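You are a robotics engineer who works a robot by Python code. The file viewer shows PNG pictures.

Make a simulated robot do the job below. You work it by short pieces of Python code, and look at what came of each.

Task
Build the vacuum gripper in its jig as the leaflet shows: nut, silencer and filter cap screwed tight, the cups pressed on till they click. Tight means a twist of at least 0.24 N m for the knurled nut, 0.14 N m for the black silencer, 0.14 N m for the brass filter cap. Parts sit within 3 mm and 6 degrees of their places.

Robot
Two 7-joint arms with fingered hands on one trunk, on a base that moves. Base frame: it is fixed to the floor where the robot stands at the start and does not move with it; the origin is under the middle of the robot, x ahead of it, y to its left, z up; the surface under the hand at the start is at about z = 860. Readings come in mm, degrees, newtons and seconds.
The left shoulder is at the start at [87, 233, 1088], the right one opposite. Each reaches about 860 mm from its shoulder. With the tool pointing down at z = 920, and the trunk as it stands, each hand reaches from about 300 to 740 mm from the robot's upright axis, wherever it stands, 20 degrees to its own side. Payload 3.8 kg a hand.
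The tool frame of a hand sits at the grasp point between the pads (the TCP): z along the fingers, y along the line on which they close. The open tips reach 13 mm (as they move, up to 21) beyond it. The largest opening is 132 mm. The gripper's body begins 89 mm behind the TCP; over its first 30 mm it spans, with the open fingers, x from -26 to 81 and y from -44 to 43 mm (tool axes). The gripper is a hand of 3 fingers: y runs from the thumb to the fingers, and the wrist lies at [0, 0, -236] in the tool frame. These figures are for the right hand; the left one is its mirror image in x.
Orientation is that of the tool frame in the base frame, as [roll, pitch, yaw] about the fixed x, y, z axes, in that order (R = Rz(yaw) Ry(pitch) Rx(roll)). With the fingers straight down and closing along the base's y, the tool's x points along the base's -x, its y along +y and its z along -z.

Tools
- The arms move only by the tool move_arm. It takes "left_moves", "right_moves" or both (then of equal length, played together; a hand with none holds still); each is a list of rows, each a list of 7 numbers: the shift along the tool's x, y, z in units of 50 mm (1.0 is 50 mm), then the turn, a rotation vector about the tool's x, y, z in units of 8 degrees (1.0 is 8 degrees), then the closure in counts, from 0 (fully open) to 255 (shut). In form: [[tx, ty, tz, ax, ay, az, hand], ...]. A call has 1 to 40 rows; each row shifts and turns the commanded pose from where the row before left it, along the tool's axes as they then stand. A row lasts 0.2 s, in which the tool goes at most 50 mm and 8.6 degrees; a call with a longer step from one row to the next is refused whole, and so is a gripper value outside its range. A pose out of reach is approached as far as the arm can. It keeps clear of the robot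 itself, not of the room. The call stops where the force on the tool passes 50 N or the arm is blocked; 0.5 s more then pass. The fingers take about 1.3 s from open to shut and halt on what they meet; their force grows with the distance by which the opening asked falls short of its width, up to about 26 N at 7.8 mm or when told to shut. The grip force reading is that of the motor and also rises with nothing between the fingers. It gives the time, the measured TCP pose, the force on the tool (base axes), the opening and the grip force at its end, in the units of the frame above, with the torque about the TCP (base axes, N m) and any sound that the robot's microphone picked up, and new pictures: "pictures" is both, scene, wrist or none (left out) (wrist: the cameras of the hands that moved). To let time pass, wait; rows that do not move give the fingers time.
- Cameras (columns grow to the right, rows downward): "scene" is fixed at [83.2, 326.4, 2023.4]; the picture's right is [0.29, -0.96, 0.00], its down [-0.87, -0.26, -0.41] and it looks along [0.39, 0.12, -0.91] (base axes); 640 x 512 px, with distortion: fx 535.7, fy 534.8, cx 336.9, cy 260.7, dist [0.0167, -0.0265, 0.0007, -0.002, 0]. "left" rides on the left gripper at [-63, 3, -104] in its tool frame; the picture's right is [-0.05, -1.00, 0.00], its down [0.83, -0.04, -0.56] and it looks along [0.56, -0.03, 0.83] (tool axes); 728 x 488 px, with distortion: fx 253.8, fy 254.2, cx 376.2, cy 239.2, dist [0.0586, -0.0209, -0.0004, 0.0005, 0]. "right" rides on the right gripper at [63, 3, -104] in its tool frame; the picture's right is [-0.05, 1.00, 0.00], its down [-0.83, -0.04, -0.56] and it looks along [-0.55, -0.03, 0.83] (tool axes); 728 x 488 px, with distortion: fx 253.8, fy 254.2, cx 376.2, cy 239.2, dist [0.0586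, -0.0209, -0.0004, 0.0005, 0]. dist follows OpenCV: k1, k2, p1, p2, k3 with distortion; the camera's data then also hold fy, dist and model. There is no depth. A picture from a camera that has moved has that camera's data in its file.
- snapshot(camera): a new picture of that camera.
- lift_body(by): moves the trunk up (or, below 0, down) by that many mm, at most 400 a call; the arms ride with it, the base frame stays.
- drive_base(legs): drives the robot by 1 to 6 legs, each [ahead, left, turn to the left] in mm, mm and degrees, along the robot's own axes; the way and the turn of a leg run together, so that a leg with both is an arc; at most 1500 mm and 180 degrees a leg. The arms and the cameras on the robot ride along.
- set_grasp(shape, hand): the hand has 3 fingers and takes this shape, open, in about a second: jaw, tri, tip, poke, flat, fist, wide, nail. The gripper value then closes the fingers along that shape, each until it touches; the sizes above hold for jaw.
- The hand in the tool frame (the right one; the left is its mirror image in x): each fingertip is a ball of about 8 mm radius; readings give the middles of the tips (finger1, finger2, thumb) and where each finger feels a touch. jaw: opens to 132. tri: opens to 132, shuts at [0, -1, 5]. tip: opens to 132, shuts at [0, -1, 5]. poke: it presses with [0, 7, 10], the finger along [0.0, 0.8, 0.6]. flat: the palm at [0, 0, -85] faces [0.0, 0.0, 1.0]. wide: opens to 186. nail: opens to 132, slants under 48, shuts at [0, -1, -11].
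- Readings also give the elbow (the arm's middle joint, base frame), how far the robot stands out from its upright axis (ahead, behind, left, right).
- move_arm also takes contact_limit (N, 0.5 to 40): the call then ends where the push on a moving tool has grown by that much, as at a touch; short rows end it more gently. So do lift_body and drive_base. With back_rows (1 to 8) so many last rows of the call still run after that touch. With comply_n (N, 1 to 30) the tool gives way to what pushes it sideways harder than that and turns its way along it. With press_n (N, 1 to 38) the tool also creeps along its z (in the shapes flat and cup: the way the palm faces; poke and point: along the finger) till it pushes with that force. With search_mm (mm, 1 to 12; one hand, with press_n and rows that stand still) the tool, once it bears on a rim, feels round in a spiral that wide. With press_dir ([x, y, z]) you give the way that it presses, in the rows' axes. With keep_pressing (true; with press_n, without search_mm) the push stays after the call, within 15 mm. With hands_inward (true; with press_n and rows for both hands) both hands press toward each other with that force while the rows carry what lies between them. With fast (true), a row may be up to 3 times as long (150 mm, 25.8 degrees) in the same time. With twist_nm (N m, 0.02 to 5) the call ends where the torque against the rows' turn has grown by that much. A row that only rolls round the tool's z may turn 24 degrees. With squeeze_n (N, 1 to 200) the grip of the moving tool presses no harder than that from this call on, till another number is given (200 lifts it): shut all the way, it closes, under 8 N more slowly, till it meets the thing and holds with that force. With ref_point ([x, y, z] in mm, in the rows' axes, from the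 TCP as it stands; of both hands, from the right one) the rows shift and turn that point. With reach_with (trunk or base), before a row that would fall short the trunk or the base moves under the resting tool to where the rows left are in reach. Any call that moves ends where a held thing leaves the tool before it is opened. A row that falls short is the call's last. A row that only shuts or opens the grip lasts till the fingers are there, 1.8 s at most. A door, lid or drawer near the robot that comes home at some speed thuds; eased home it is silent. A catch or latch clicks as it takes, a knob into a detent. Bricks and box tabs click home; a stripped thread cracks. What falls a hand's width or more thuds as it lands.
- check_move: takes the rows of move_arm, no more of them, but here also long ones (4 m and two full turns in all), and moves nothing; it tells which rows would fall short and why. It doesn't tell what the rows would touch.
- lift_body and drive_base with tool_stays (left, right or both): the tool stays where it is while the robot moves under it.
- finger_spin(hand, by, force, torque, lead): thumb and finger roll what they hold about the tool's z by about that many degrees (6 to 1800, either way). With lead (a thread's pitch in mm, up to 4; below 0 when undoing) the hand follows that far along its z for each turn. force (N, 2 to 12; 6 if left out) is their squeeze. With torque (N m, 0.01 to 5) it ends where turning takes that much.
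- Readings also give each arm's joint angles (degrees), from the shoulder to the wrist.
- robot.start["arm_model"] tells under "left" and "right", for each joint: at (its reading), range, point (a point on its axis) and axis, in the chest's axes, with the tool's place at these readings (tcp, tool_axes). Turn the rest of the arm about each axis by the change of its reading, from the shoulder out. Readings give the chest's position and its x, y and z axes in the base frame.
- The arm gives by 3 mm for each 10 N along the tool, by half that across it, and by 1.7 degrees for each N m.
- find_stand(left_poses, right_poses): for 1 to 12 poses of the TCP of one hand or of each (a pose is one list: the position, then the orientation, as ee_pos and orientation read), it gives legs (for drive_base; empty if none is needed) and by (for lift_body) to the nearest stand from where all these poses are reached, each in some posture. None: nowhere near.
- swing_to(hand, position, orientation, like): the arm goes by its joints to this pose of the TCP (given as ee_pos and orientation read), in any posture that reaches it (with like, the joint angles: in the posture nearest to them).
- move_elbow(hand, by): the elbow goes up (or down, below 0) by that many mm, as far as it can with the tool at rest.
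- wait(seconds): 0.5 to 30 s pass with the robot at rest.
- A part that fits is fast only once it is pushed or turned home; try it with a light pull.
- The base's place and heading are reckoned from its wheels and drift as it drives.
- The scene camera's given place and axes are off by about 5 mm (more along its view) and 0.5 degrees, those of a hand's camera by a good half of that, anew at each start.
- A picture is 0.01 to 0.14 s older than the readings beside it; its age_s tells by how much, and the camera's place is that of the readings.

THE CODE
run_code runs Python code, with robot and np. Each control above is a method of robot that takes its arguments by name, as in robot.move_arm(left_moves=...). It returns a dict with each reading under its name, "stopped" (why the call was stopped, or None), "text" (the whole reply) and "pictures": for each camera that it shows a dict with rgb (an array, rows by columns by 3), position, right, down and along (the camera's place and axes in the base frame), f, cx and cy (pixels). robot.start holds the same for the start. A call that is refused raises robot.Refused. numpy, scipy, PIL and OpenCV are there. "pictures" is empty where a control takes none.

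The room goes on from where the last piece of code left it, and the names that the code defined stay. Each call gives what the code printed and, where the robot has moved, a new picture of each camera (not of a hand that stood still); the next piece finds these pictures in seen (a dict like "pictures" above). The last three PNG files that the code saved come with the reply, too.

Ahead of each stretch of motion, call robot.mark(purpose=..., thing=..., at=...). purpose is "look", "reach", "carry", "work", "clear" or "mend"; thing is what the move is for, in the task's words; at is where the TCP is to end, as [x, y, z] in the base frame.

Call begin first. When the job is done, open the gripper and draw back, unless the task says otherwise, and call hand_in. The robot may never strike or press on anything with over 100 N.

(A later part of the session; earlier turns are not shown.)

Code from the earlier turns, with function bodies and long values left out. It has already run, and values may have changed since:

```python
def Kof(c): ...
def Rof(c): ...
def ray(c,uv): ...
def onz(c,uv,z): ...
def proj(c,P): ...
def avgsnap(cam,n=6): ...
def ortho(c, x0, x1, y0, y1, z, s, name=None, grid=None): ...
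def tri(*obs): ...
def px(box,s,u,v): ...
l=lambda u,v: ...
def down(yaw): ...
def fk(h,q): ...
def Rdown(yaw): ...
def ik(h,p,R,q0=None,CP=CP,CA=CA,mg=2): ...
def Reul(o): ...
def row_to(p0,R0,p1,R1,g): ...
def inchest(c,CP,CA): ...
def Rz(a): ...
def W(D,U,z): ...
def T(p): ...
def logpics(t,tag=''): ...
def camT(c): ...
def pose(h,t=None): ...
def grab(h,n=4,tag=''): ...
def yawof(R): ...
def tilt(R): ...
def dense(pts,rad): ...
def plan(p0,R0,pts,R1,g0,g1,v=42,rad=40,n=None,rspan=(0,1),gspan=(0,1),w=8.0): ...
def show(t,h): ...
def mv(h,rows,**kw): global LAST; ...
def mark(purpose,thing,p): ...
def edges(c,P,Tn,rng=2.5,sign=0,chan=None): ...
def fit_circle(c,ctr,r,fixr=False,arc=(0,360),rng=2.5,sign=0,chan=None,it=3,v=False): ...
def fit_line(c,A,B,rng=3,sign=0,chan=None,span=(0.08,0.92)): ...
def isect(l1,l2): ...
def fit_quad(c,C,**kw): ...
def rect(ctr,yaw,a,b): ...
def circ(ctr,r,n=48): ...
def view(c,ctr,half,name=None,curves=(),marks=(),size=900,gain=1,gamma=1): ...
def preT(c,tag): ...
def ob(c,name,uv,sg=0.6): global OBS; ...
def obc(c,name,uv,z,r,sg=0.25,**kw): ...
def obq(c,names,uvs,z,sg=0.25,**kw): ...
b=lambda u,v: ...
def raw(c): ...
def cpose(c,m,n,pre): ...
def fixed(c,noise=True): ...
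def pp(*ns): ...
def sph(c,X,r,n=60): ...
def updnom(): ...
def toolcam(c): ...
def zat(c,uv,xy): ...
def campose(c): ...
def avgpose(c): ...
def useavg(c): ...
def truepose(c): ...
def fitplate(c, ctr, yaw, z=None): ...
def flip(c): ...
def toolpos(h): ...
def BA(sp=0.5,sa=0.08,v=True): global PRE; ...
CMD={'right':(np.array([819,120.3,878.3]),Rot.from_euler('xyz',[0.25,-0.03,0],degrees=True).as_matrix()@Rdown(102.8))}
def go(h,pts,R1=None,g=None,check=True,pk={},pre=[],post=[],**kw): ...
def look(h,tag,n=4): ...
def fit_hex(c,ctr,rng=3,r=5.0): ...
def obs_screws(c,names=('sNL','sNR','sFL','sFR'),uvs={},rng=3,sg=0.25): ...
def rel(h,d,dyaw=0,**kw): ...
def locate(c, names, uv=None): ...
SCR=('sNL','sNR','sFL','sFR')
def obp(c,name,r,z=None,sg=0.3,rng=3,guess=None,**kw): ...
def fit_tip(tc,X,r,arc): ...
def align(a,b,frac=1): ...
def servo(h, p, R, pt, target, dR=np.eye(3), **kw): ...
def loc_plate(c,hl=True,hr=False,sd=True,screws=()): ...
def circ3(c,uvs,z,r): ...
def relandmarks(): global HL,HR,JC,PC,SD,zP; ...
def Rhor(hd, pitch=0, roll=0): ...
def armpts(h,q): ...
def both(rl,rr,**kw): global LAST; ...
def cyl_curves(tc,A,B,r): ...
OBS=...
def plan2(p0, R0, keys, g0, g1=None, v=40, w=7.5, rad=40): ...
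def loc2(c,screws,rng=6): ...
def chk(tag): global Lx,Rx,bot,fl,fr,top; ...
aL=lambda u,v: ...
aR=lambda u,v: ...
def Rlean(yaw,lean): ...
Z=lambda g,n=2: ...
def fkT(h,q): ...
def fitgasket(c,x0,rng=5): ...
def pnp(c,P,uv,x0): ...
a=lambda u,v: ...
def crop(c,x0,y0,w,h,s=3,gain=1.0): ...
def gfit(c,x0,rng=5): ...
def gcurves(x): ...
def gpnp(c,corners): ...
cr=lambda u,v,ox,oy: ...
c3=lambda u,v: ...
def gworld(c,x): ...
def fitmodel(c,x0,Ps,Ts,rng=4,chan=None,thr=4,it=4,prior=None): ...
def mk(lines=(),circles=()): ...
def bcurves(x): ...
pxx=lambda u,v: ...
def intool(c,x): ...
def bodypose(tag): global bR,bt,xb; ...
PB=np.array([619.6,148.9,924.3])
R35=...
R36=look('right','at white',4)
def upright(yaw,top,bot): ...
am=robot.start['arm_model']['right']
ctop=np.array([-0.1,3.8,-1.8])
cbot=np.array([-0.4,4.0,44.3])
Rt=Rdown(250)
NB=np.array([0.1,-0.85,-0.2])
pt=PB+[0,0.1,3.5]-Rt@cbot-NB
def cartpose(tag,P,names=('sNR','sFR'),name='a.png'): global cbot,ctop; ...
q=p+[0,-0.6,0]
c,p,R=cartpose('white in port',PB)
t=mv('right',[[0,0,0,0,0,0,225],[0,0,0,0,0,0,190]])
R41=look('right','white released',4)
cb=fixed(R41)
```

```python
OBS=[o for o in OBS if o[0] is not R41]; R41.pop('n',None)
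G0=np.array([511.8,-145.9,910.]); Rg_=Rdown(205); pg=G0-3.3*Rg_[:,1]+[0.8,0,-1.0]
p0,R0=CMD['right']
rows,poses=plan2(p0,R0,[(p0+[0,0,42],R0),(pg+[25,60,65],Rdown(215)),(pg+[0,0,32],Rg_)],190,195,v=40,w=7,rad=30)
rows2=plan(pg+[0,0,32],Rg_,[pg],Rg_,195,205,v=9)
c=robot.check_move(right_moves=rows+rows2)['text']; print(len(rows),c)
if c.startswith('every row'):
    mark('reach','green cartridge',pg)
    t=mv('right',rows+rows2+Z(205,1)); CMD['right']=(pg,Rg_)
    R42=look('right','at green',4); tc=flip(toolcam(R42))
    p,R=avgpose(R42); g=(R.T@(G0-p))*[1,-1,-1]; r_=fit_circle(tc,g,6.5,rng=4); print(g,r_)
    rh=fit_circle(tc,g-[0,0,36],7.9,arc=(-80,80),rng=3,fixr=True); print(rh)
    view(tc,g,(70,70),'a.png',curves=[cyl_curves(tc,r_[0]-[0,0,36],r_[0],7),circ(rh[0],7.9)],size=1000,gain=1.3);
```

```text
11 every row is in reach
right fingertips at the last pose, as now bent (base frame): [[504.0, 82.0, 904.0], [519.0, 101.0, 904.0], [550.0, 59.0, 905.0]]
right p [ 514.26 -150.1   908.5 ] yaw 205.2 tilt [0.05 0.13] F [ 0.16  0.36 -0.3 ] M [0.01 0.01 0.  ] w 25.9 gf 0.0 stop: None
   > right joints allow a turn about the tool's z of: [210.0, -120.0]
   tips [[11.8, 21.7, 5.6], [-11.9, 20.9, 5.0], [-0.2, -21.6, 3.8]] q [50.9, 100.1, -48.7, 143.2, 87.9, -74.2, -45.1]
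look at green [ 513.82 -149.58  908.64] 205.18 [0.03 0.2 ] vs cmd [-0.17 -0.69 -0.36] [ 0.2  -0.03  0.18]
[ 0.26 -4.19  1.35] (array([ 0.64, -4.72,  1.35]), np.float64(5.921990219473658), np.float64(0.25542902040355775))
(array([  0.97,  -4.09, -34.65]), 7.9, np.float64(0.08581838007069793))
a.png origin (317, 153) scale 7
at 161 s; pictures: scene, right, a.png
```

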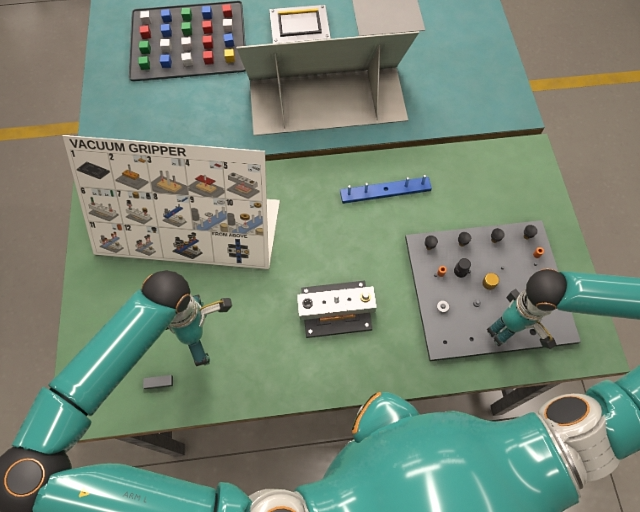

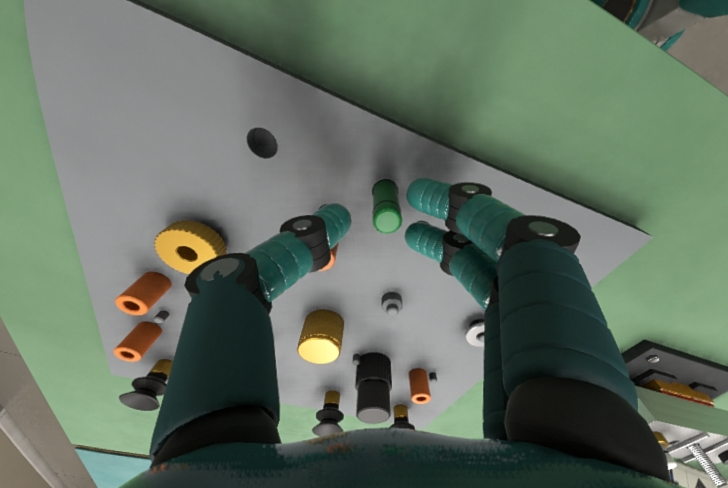

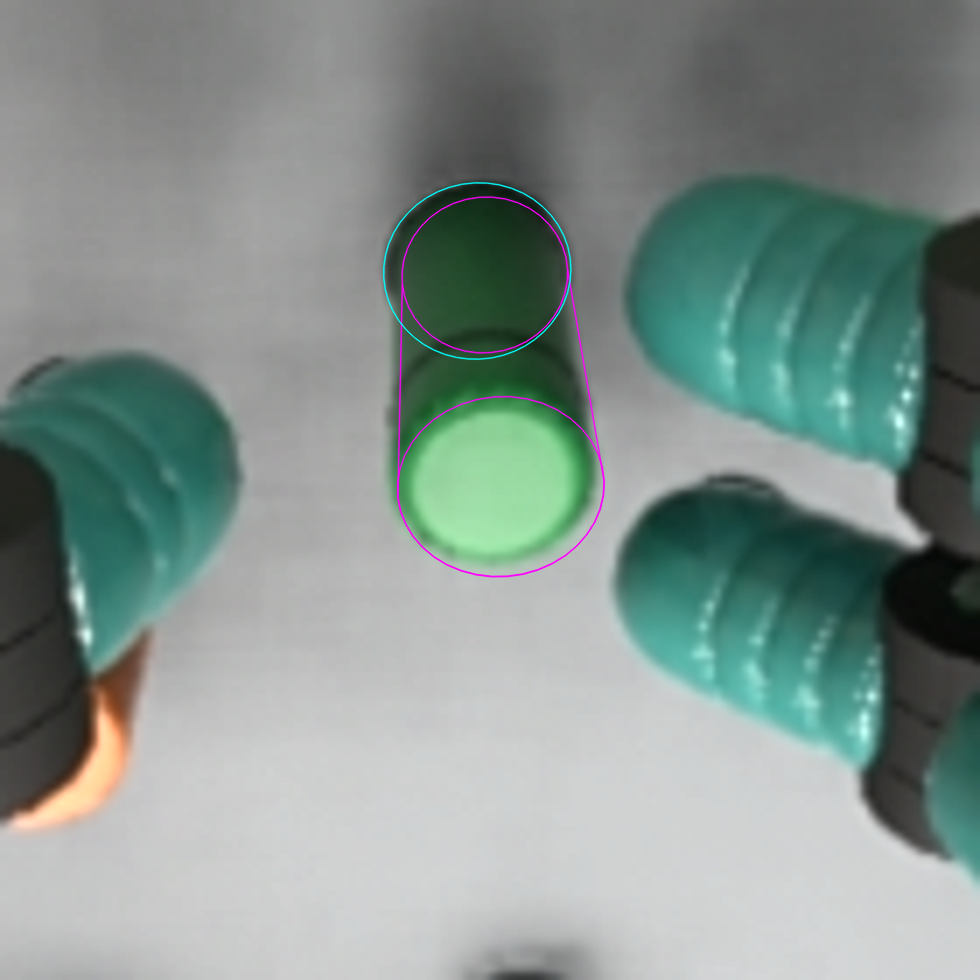

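```python
t=mv('right',[[0,0,0,0,0,0,g] for g in (222,234,246,255,255,255)],squeeze_n=6)
ok=t['right_grip_force']>4 and 3.5<t['right_gripper_width']<9
PK=np.array([620.0,276.7,924.3])
if ok:
    mark('carry','green cartridge',PK+[0,0,14])
    ctop=np.array([-0.1,3.9,-1.4]); cbot=np.array([0,4.0,44.7])
    Rt=Rdown(265); pt=PK+[0,0,7]-Rt@cbot-NB
    p0,R0=CMD['right']
    r1=plan(p0,R0,[p0+[1,0,26]],R0,255,255,v=8)
    rows,poses=plan2(p0+[1,0,26],R0,[(p0+[12,15,70],R0),(np.array([565,110,1005.]),Rdown(240)),(pt+[-8,-8,26],Rt),(pt+[0,0,10],Rt)],255,v=38,w=6,rad=35)
    r3=plan(pt+[0,0,10],Rt,[pt],Rt,255,255,n=3)
    c=robot.check_move(right_moves=r1+rows+r3)['text']; print(len(rows),c)
    if c.startswith('every row'):
        t=mv('right',r1+rows+r3+Z(255,1)); CMD['right']=(pt,Rt)
        R43=look('right','green over port',4)
        obs_screws(R43,rng=4)
        view(fixed(R43),PK,(110,130),'b.png',size=1000,gain=1.3)
        tc=flip(toolcam(R43)); view(tc,[0,-4,-25],(45,55),'a.png',curves=[cyl_curves(tc,cbot*[1,-1,-1],ctop*[1,-1,-1],7)],size=1100,gain=1.6);
```

```text
right p [ 514.26 -150.1   908.6 ] yaw 205.2 tilt [0.05 0.13] F [-0.46  0.2   0.3 ] M [-0.04 -0.    0.  ] w 3.9 gf 4.5 stop: None
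   > right_touch: [[6.2, 7.7, 6.1], [-5.6, 6.7, 3.9], [0.6, -2.8, 3.6]]
   > right joints allow a turn about the tool's z of: [210.0, -120.0]
   tips [[11.8, 11.2, 5.9], [-12.4, 10.1, 5.6], [-0.1, -11.8, 3.5]] q [50.9, 100.1, -48.7, 143.2, 88.0, -74.2, -45.1]
14 every row is in reach
right fingertips at the last pose, as now bent (base frame): [[449.0, 494.0, 970.0], [442.0, 517.0, 971.0], [465.0, 513.0, 972.0]]
right p [624.01 278.04 974.6 ] yaw 265.2 tilt [ 0.2  -0.02] F [ 0.31  0.19 -0.1 ] M [-0.02  0.01  0.  ] w 5.2 gf 5.9 stop: None
   > right_touch: [[6.3, 6.8, 4.3], [-6.6, 6.0, 5.4], [0.3, -3.6, 3.4]]
   > right joints allow a turn about the tool's z of: [260.0, -80.0]
   tips [[11.6, 10.2, 5.0], [-12.4, 10.1, 5.6], [-0.2, -10.5, 4.2]] q [100.0, 18.2, -65.7, 76.2, 86.3, -96.7, -87.8]
look green over port [623.65 278.77 974.59] 265.23 [ 0.2  -0.01] vs cmd [-0.23  1.57 -1.61] [-0.01 -0.2   0.23]
green over port sNL [0.04 1.27 0.  ] r 4.81 rms 0.10
sNR fail
green over port sFL [-0.3   1.31  0.  ] r 4.76 rms 0.13
sFR fail
b.png origin (273, 50) scale 4
a.png origin (340, 145) scale 10
at 167 s; pictures: scene, right, b.png, a.png
```

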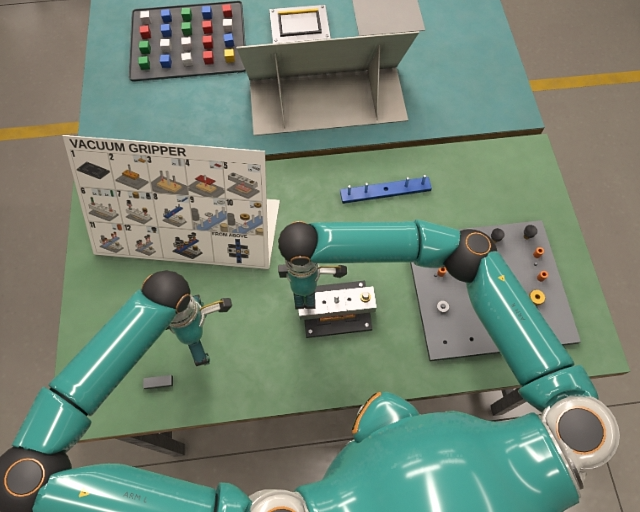

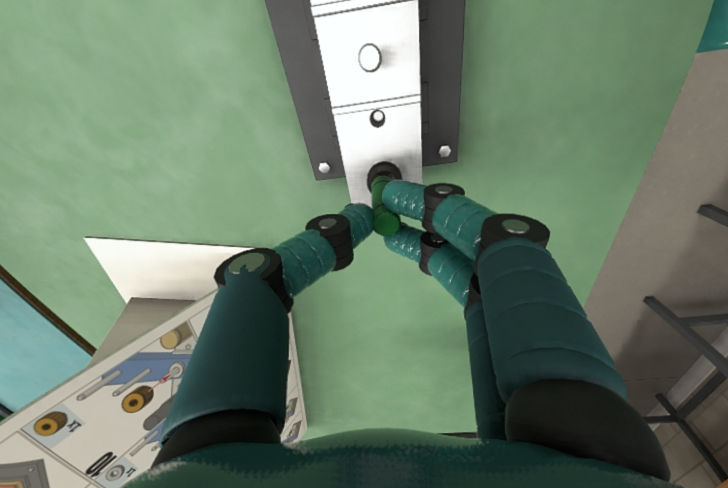

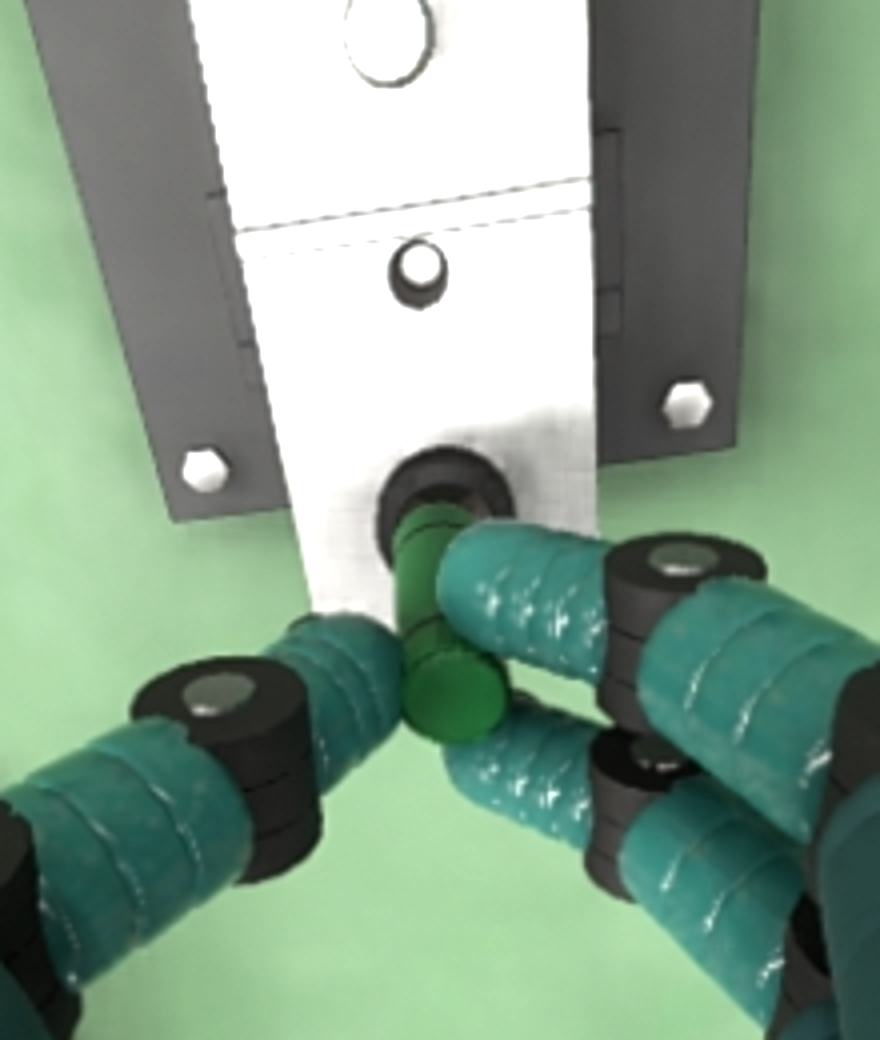

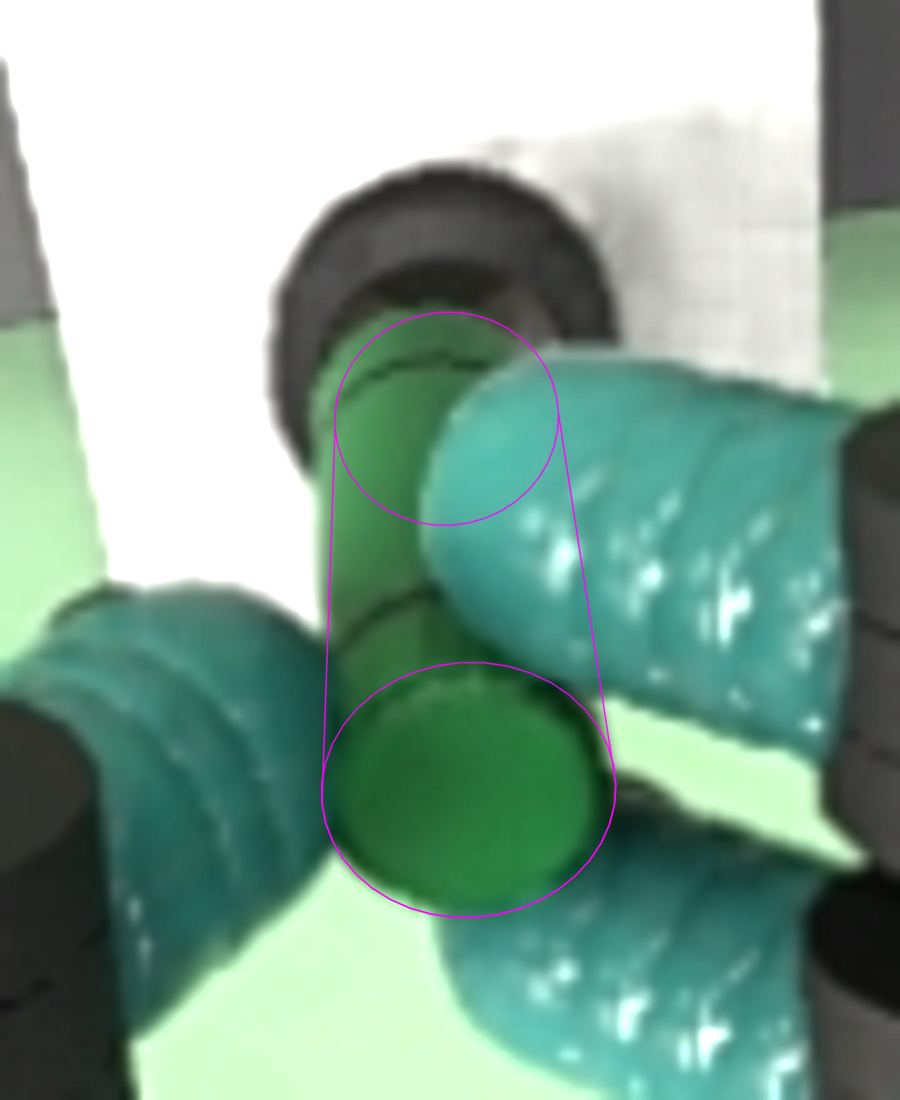

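```python
rb=fit_circle(tc,[0.3,-2.6,-44.7],7,fixr=True,arc=(-20,95),rng=2,chan=(-.5,1,-.5)); print('bottom',rb)
cbot=rb[0]*[1,-1,-1]; ctop=np.array([-0.1,3.7,-1.4])
locate(R43,SCR); cb=fixed(R43); p,R=truepose(R43); print('bottom',p+R@cbot,'off',p+R@cbot-PK)
print(fit_circle(cb,PK,8,arc=(200,340),rng=2,fixr=True),fit_circle(cb,PK-[0,0,8],11.5,arc=(180,360),rng=2,fixr=True))
view(cb,PK,(45,55),'a.png',curves=[cyl_curves(cb,p+R@cbot,p+R@ctop,7),circ(PK,8),circ(PK-[0,0,8],11.5)],size=1000,gain=1.6);
```

```text
bottom (array([  0.1 ,  -2.58, -44.7 ]), 7, np.float64(0.09296088331918193))
n [ 0.08 -1.07  0.25 -0.06 -0.01 -0.01] res [ 0.58 -0.21 -0.74 -0.19]
bottom [621.33 277.64 930.06] off [1.33 0.94 5.76]
(array([620.14, 277.38, 924.3 ]), 8, np.float64(0.15441433479233166)) (array([619.78, 277.59, 916.3 ]), 11.5, np.float64(0.08078444313434717))
a.png origin (339, 127) scale 9
at 167 s; pictures: a.png
```

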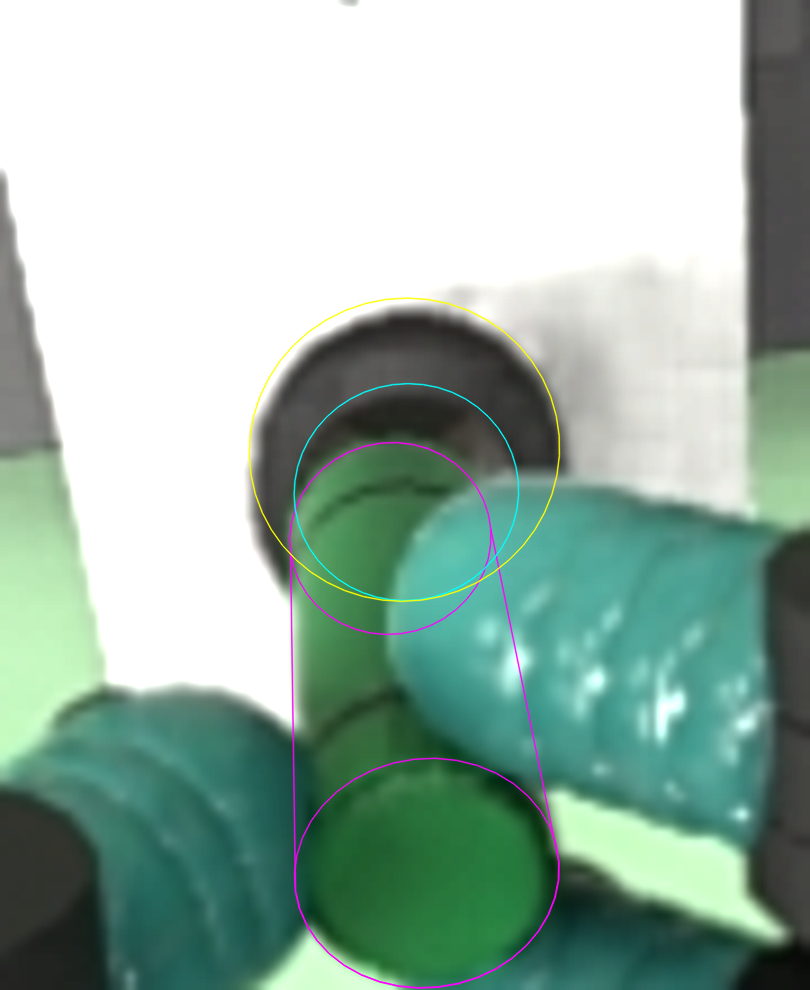

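```python
PK=np.array([620.0,277.2,924.3])
dR=align(R@(cbot-ctop),np.array([0,0,-1.]))
t=servo('right',p,R,cbot,PK+[0.2,0,3.0],dR,pk=dict(n=3),post=Z(255,1))
c,p,R=cartpose('green at port',PK,names=('sNL','sFL'))
off=(p+R@cbot-PK)[:2]
if np.linalg.norm(off)<1.6:
    p_,R_=CMD['right']; q=p_+np.r_[-0.6*off,0]
    t=go('right',[q+[0,0,-1],q+[0,0,-9]],pk=dict(v=1.8,rad=0.3),contact_limit=2.0)
    if not t['stopped']:
        t=rel('right',[0,0,-27],pk=dict(v=3),contact_limit=2.5)
    c,p,R=cartpose('green in port',PK,names=('sNL','sFL'),name='b.png')
```

```text
right p [623.26 277.83 973.2 ] yaw 265.2 tilt [-1.57  0.43] F [ 0.89  0.04 -0.5 ] M [ 0.01 -0.    0.  ] w 5.2 gf 5.6 stop: None
   > right_touch: [[5.4, 7.4, 5.0], [-5.8, 6.5, 5.7], [0.1, -4.0, 3.7]]
   > right joints allow a turn about the tool's z of: [260.0, -80.0]
   tips [[11.6, 10.2, 5.0], [-12.4, 10.1, 5.6], [-0.2, -10.5, 4.2]] q [99.5, 18.0, -65.2, 75.0, 87.3, -96.9, -88.8]
look green at port [622.25 278.2  973.09] 265.27 [-1.58  0.36] vs cmd [-1.73  1.78 -0.26] [-0.07  0.01  0.27]
green at port sNL [-0.64  1.06  0.  ] r 4.90 rms 0.11
green at port sFL [-0.73  0.96  0.  ] r 4.80 rms 0.11
n [ 0.51 -0.78  0.01 -0.05 -0.04  0.  ] res [ 0.08 -0.39 -0.42  0.08]
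bottom [619.04 277.68 928.44] top [619.18 277.72 974.55] off [-0.96  0.48  4.14]
a.png origin (330, 124) scale 8
right p [625.72 275.74 968.  ] yaw 265.2 tilt [-1.37  0.42] F [ 1.76 -0.46  0.8 ] M [ 0.01 -0.   -0.02] w 5.3 gf 5.7 stop: stopped in row 6 (right hand): the force on the tool changed by as much as was asked; the commanded pose now lies on the row's line, as far along as the tool got
   > right_touch: [[7.6, 7.2, 4.1], [-6.1, 5.8, 5.0], [0.5, -2.3, 3.4]]
   > right joints allow a turn about the tool's z of: [260.0, -80.0]
   > stopped in row 6 (right hand): the force on the tool changed by as much as was asked; the commanded pose now lies on the row's line, as far along as the tool got
   tips [[11.6, 10.2, 5.0], [-12.4, 10.1, 5.6], [-0.2, -10.5, 4.2]] q [99.0, 18.1, -65.4, 75.1, 86.9, -96.6, -89.0]
   CMD reset
look green in port [625.05 276.81 968.55] 265.17 [-1.43  0.36] vs cmd [-0.67  1.08  0.55] [-0.06  0.06 -0.03]
green in port sNL [0.9  0.83 0.  ] r 4.81 rms 0.11
green in port sFL [0.93 0.85 0.  ] r 4.91 rms 0.12
n [-0.69 -0.63 -0.09 -0.04  0.05  0.01] res [ 0.28 -0.16  0.05 -0.2 ]
bottom [620.52 276.48 923.8 ] top [620.62 276.51 969.91] off [ 0.52 -0.72 -0.5 ]
b.png origin (333, 128) scale 8
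at 170 s; pictures: scene, right, a.png, b.png
```

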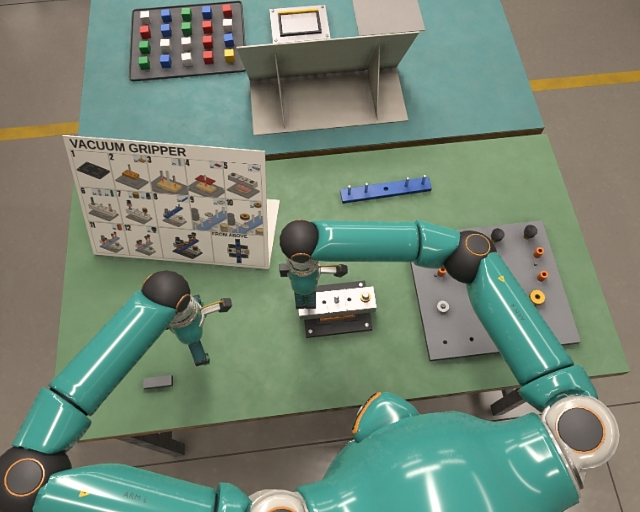

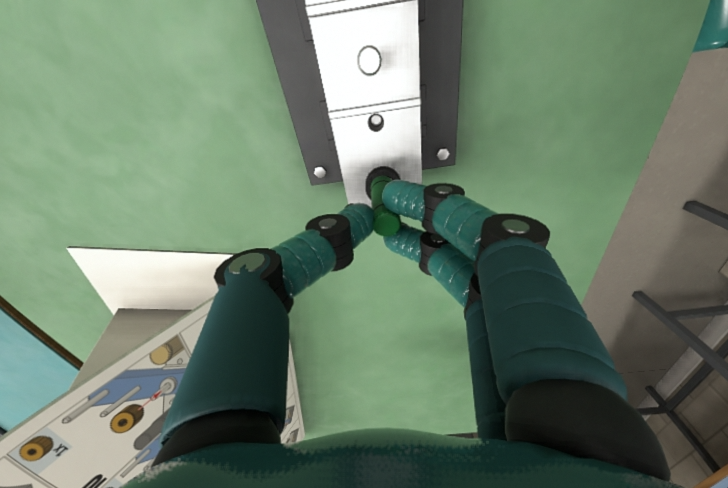

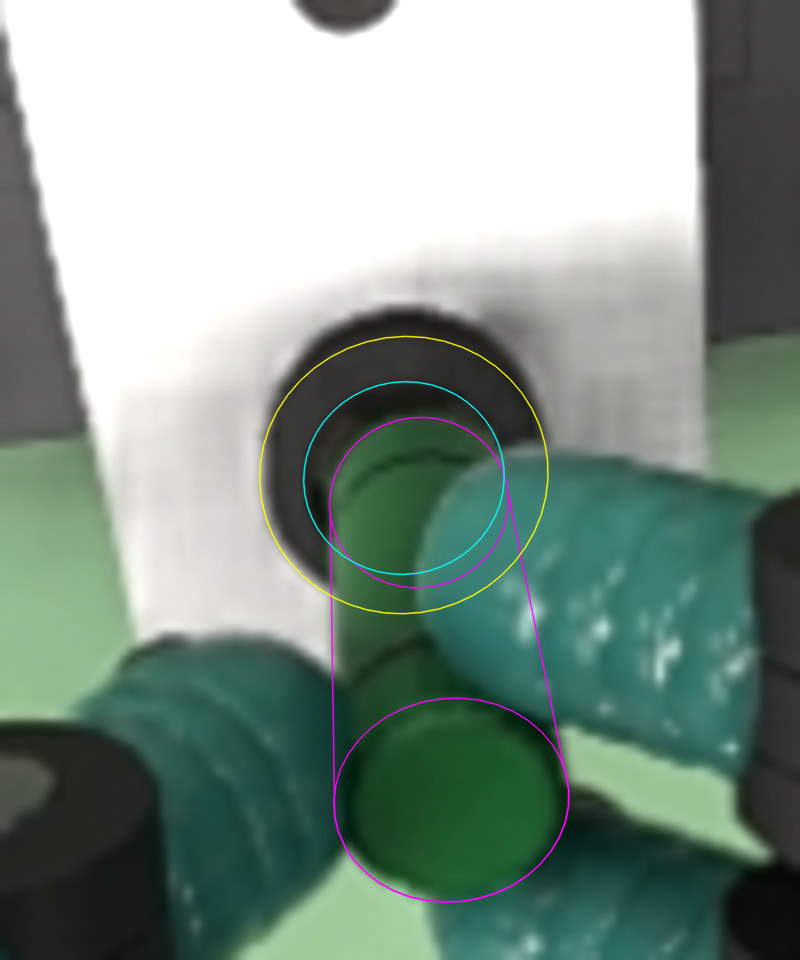

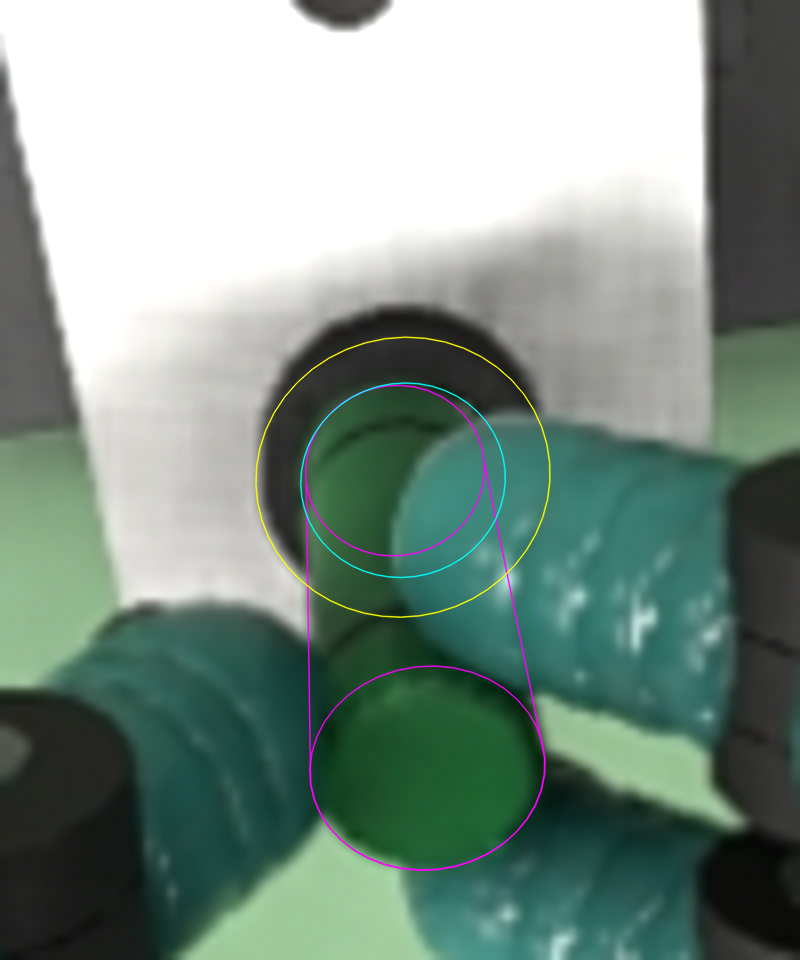

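```python
t=rel('right',[-0.2,0.9,0.6],pk=dict(n=2),post=Z(255,1))
c,p,R=cartpose('green at port 2',PK,names=('sNL','sFL'))
off=(p+R@cbot-PK)[:2]
if np.linalg.norm(off-[0,0.2])<0.7:
    t=rel('right',[0,0,-6],pk=dict(v=1.5),contact_limit=2.0)
    if not t['stopped']:
        t=rel('right',[0,0,-27],pk=dict(v=3),contact_limit=2.5)
    c,p,R=cartpose('green in port',PK,names=('sNL','sFL'),name='b.png')
```

```text
right p [624.34 276.57 967.9 ] yaw 265.1 tilt [-1.58  0.34] F [-0.01  0.22  0.7 ] M [-0.01  0.   -0.01] w 5.3 gf 5.4 stop: None
   > right_touch: [[6.6, 7.0, 4.9], [-5.9, 6.2, 4.3], [0.8, -3.4, 4.5]]
   > right joints allow a turn about the tool's z of: [260.0, -80.0]
   tips [[11.6, 10.2, 5.0], [-12.4, 10.1, 5.6], [-0.2, -10.5, 4.2]] q [99.1, 17.9, -65.4, 74.8, 86.9, -96.5, -89.1]
look green at port 2 [624.28 277.51 968.6 ] 265.13 [-1.59  0.32] vs cmd [-1.24  0.87  0.  ] [-0.1   0.22 -0.07]
green at port 2 sNL [-0.2   1.01  0.  ] r 4.83 rms 0.08
green at port 2 sFL [-0.24  0.89  0.  ] r 4.81 rms 0.12
n [ 0.16 -0.73 -0.03 -0.05 -0.01  0.01] res [ 0.1  -0.43 -0.25  0.12]
bottom [620.64 277.03 923.91] top [620.81 277.1  970.02] off [ 0.64 -0.17 -0.39]
a.png origin (333, 127) scale 8
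at 171 s; pictures: scene, a.png
```

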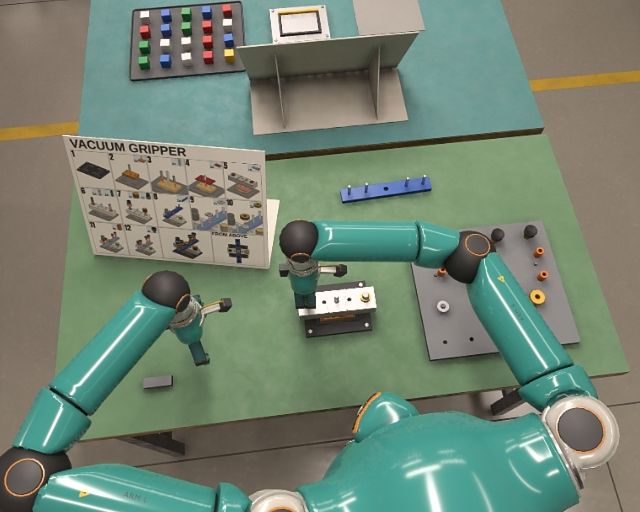

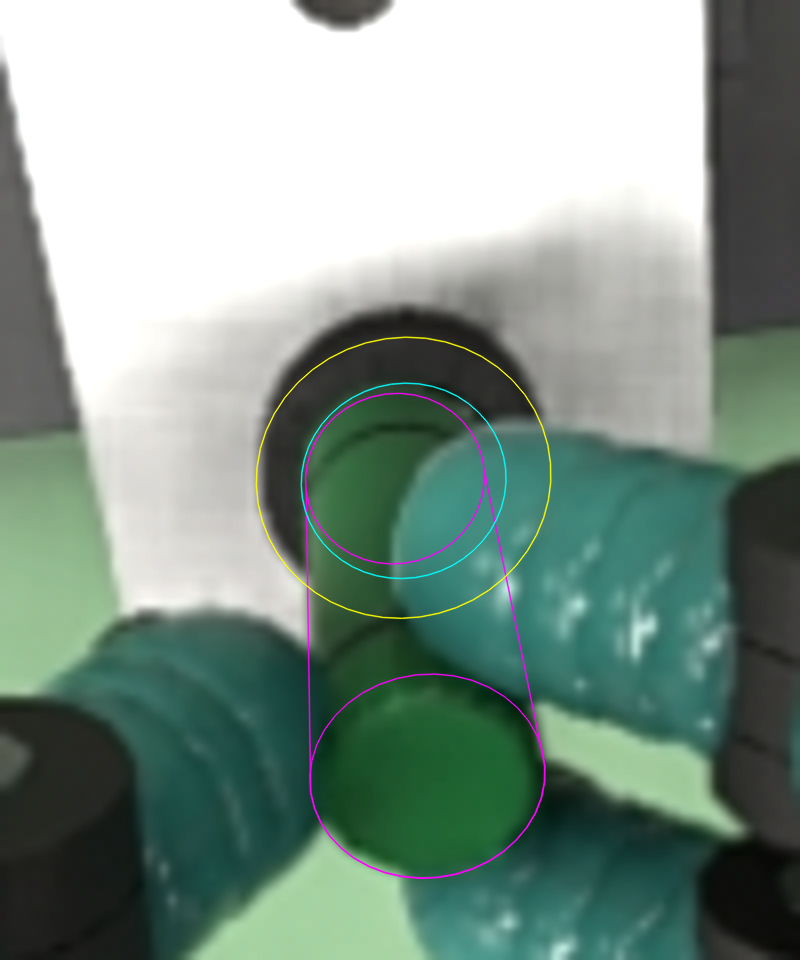

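```python
p_,R_=CMD['right']; q=p_+[-0.4,0.5,0]
t=go('right',[q+[0,0,-0.3],q+[0,0,-5]],pk=dict(v=1.3,rad=0.2),contact_limit=2.5)
if not t['stopped']:
    t=rel('right',[0,0,-27],pk=dict(v=3),contact_limit=2.5)
c,p,R=cartpose('green in port',PK,names=('sNL','sFL'),name='b.png')
```

```text
right p [623.87 277.23 965.  ] yaw 265.3 tilt [-1.49  0.22] F [0.26 0.1  0.9 ] M [-0.03  0.   -0.01] w 5.3 gf 6.5 stop: None
   > right_touch: [[6.2, 6.8, 5.2], [-5.5, 5.6, 5.1], [0.1, -3.1, 4.3]]
   > right joints allow a turn about the tool's z of: [260.0, -80.0]
   tips [[11.6, 10.2, 5.0], [-12.4, 10.1, 5.6], [-0.2, -10.5, 4.2]] q [98.7, 17.7, -65.7, 74.8, 86.5, -96.2, -89.0]
right p [624.03 277.59 940.1 ] yaw 265.3 tilt [-1.69  0.24] F [0.47 0.56 0.4 ] M [-0.02  0.06  0.02] w 4.6 gf 6.4 stop: stopped in row 11 (right hand): the force on the tool changed by as much as was asked; the commanded pose now lies on the row's line, as far along as the tool got
   > right_touch: [[6.8, 6.7, 7.3], [-6.2, 5.1, 4.4], [-0.2, -3.6, 4.3]]
   > right joints allow a turn about the tool's z of: [270.0, -80.0]
   > stopped in row 11 (right hand): the force on the tool changed by as much as was asked; the commanded pose now lies on the row's line, as far along as the tool got
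   tips [[11.6, 10.2, 5.0], [-12.4, 10.1, 5.6], [-0.2, -10.5, 4.2]] q [96.5, 17.1, -66.9, 74.7, 84.7, -94.4, -89.3]
   CMD reset
look green in port [624.18 278.51 939.93] 265.26 [-1.65  0.21] vs cmd [ 0.15  0.92 -0.17] [-0.03 -0.03 -0.04]
green in port sNL [-0.11  0.9   0.  ] r 4.86 rms 0.12
green in port sFL [0.13 0.96 0.  ] r 4.82 rms 0.12
n [-0.   -0.65 -0.31 -0.04  0.   -0.01] res [-0.07 -0.03  0.03 -0.32]
bottom [620.31 278.03 894.97] top [620.54 278.19 941.09] off [  0.31   0.83 -29.33]
b.png origin (335, 146) scale 8
at 175 s; pictures: scene, right, b.png
```

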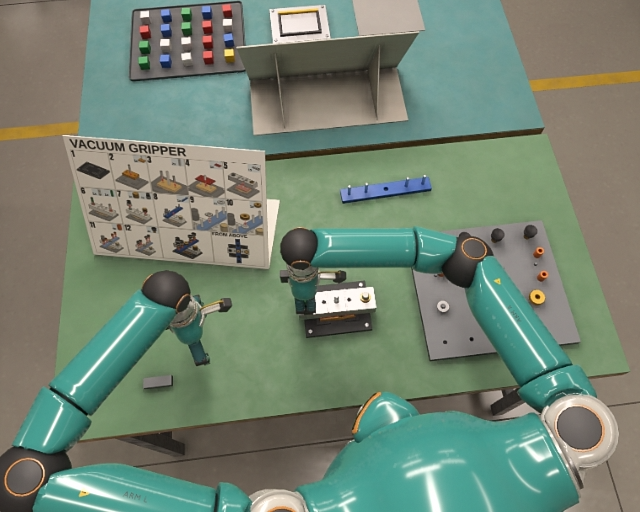

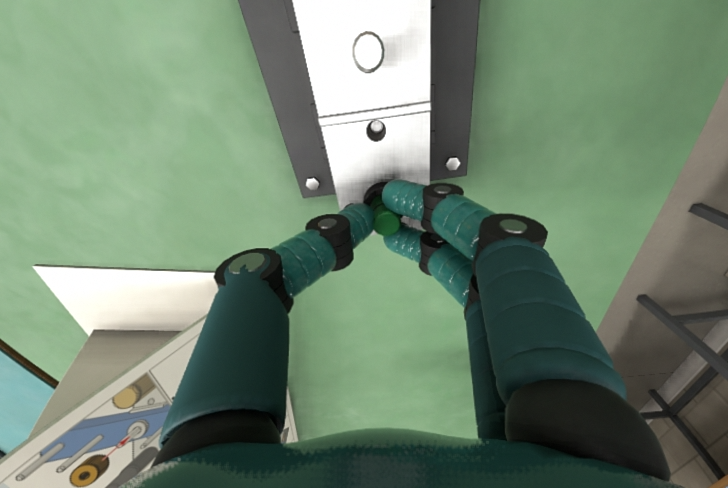

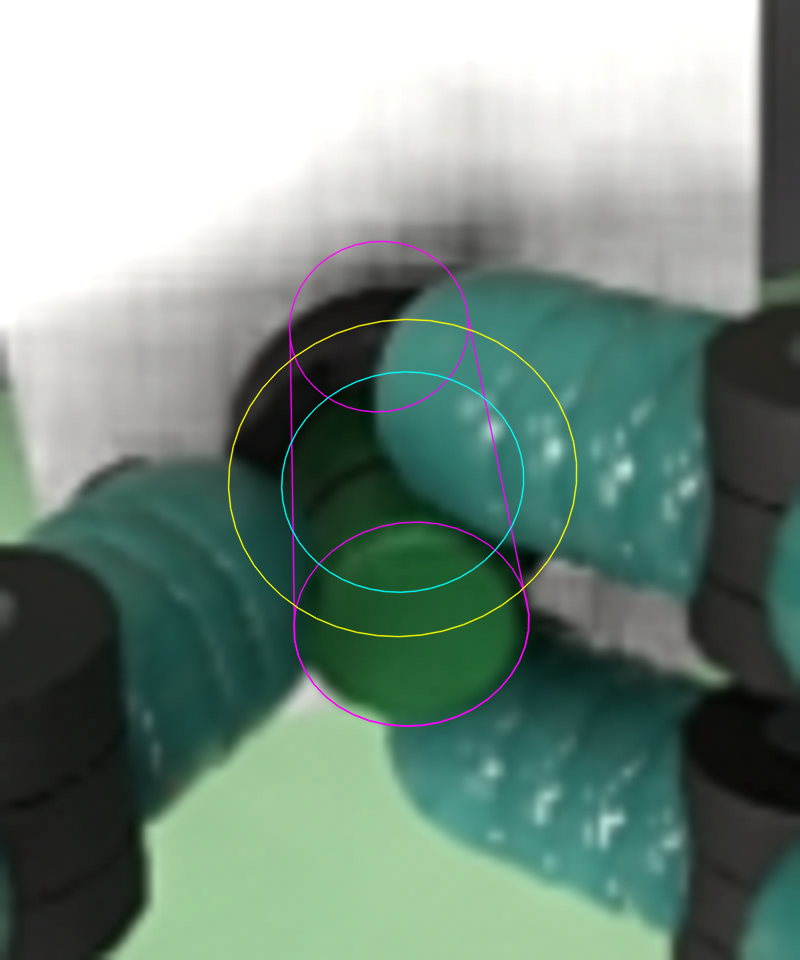

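```python
c42=fixed(R42); c36=fixed(R36); c35=fixed(R35)
for cc in (c42,c36,c35): print(fit_circle(cc,[636,-147,901],15,rng=3))
mark('clear','green cartridge',CMD['right'][0]+[0,0,45])
t=mv('right',[[0,0,0,0,0,0,225],[0,0,0,0,0,0,190]])
R44=look('right','green released',4); obs_screws(R44,names=('sNL','sFL'),rng=4); locate(R44,SCR); cb=fixed(R44)
view(cb,PK,(50,60),'a.png',curves=[circ([*PK[:2],z],7) for z in (930,935,940)]+[circ(PK,11.5)],size=1000,gain=1.5);
view(c42,[636,-147,895],(50,50),'b.png',curves=[cyl_curves(c42,[636,-147,874],[636,-147,901],16)],size=1000,gain=1.2);
```

```text
(array([ 637.12, -146.37,  901.  ]), np.float64(15.287374103194633), np.float64(0.5121090741146846))
(array([ 635.88, -146.61,  901.  ]), np.float64(15.372362010847356), np.float64(0.5577767691083693))
(array([ 637.99, -146.2 ,  901.  ]), np.float64(15.26504325604594), np.float64(0.41431180053175715))
right p [624.87 277.76 939.7 ] yaw 265.2 tilt [-1.48  0.32] F [0.  0.  0.4] M [-0.06  0.02  0.  ] w 33.0 gf 0.0 stop: None
   > right joints allow a turn about the tool's z of: [270.0, -80.0]
   tips [[11.7, 23.6, 4.9], [-12.2, 24.1, 5.2], [-0.2, -26.3, 4.3]] q [96.5, 17.1, -66.9, 74.6, 84.6, -94.4, -89.5]
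look green released [624.24 278.79 939.9 ] 265.21 [-1.5   0.31] vs cmd [ 0.21  1.2  -0.2 ] [ 0.07 -0.19 -0.09]
green released sNL [-0.78  1.43  0.  ] r 4.88 rms 0.13
green released sFL [-0.62  1.41  0.  ] r 4.80 rms 0.13
n [ 0.56 -1.07 -0.26 -0.06 -0.03 -0.01] res [-0.07 -0.28 -0.27 -0.18]
a.png origin (336, 146) scale 8
b.png origin (270, 293) scale 10
at 176 s; pictures: scene, right, a.png, b.png
```

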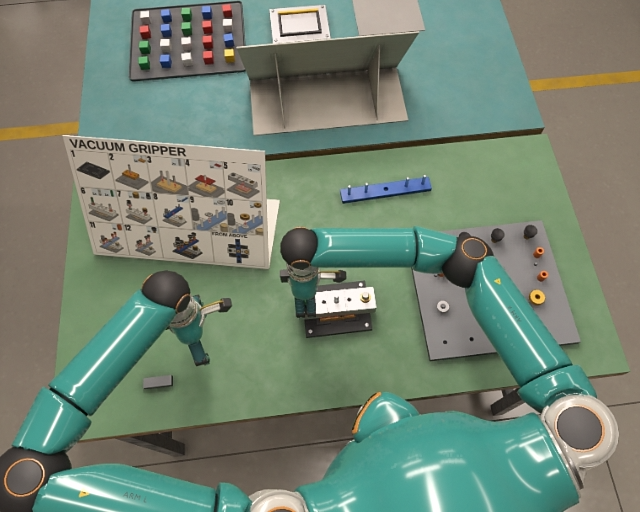

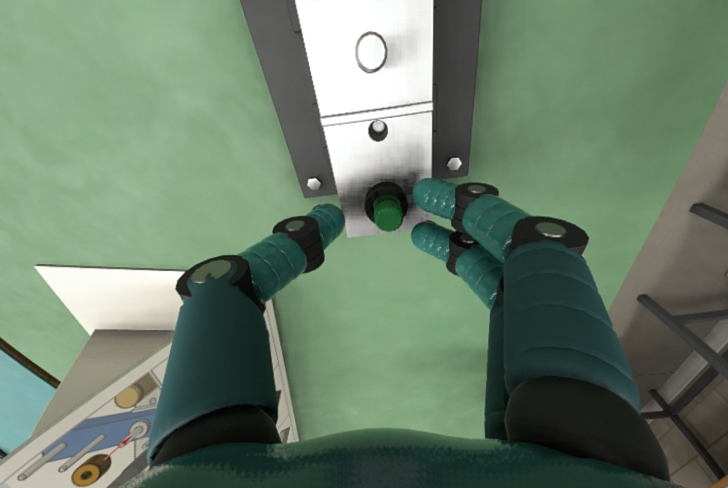

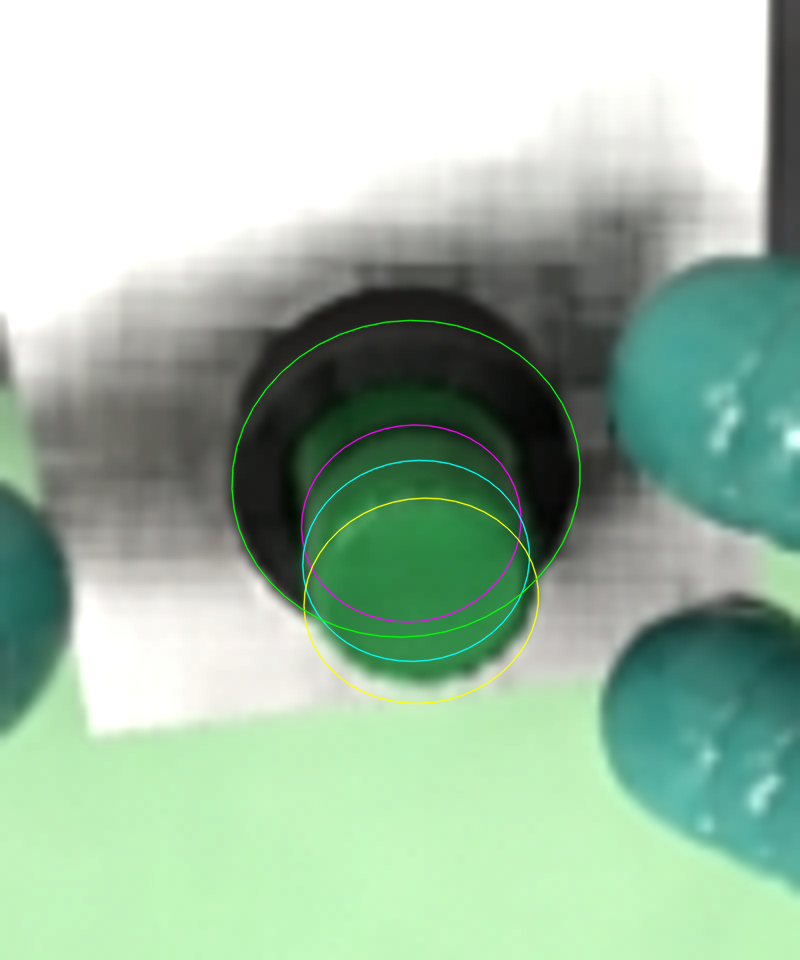

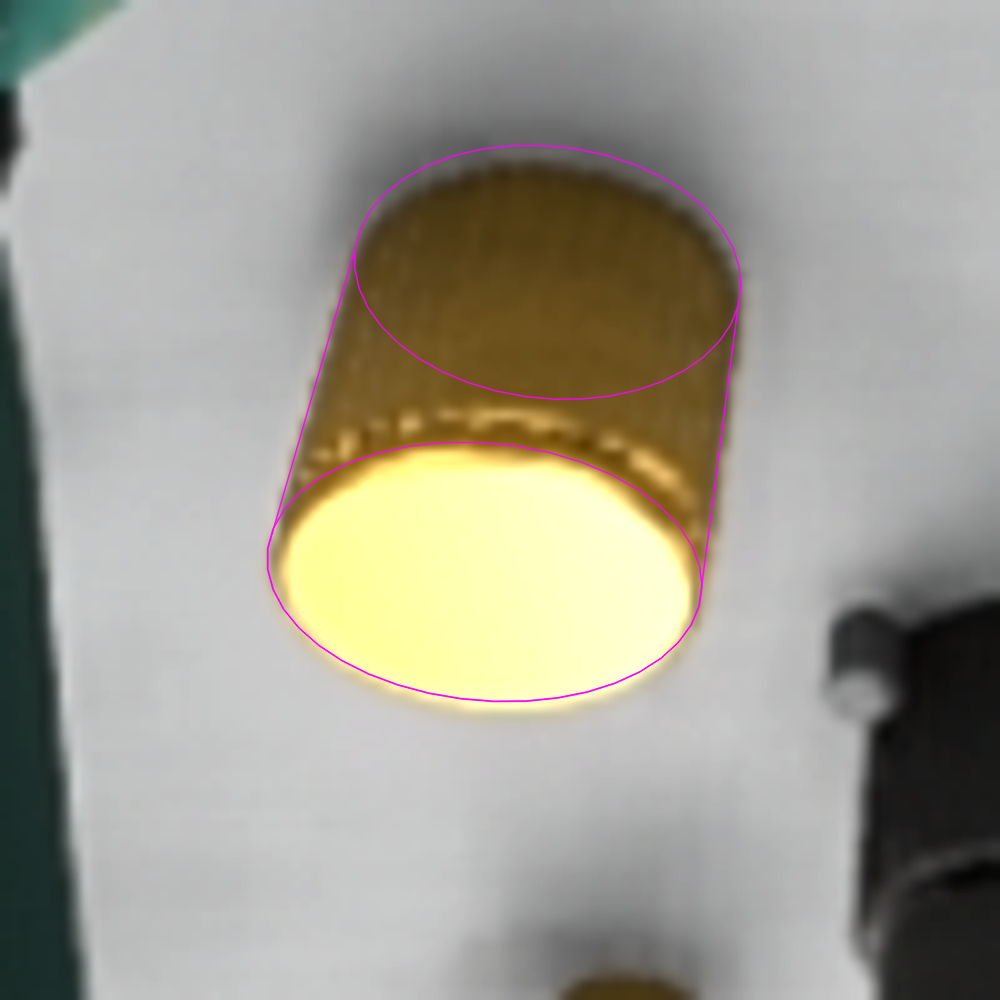

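```python
C0=np.array([637.0,-146.4,901.]); Rc=Rdown(240); pg=C0-1.5*Rc[:,1]+[0,0,-3.5]
p0,R0=CMD['right']
rows,poses=plan2(p0,R0,[(p0+[0,0,50],R0),(np.array([625,130,995.]),Rdown(258)),(pg+[0,30,65],Rc),(pg+[0,0,30],Rc)],190,150,v=42,w=7,rad=30)
rows2=plan(pg+[0,0,30],Rc,[pg],Rc,150,160,v=9)
c=robot.check_move(right_moves=rows+rows2)['text']; print(len(rows),c)
if c.startswith('every row'):
    mark('reach','brass filter cap',pg)
    t=mv('right',rows+rows2+Z(160,1)); CMD['right']=(pg,Rc)
    R45=look('right','at cap',4); tc=flip(toolcam(R45))
    p,R=avgpose(R45); g=(R.T@(C0-p))*[1,-1,-1]; r_=fit_circle(tc,g,15.2,rng=4); print(g,r_)
    rh=fit_circle(tc,g-[0,0,27],16,arc=(-70,70),rng=3,fixr=True); print(rh)
    view(tc,g,(70,70),'a.png',curves=[cyl_curves(tc,r_[0]-[0,0,27],r_[0],16),circ(r_[0],r_[1])],size=1000,gain=1.0);
```

```text
13 every row is in reach
right fingertips at the last pose, as now bent (base frame): [[616.0, 118.0, 890.0], [618.0, 142.0, 890.0], [667.0, 125.0, 891.0]]
right p [ 637.7 -146.7  894. ] yaw 239.9 tilt [0.19 0.12] F [-0.01  0.22  0.2 ] M [0.03 0.01 0.03] w 50.1 gf 0.0 stop: None
   > right joints allow a turn about the tool's z of: [260.0, -80.0]
   tips [[12.1, 33.7, 5.2], [-11.7, 33.0, 4.8], [0.5, -34.3, 4.9]] q [61.5, 84.9, -55.2, 117.4, 87.5, -81.3, -92.5]
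look at cap [ 637.6  -146.11  894.28] 239.90 [0.15 0.13] vs cmd [-0.7   1.04 -3.22] [ 0.13 -0.15 -0.1 ]
[ 0.53 -0.37  6.72] (array([ 0.45, -0.74,  6.72]), np.float64(14.862912694115206), np.float64(0.07115663958573744))
(array([  0.03,  -0.85, -20.28]), 16, np.float64(0.13801564765388333))
a.png origin (309, 159) scale 7
at 180 s; pictures: scene, right, a.png
```

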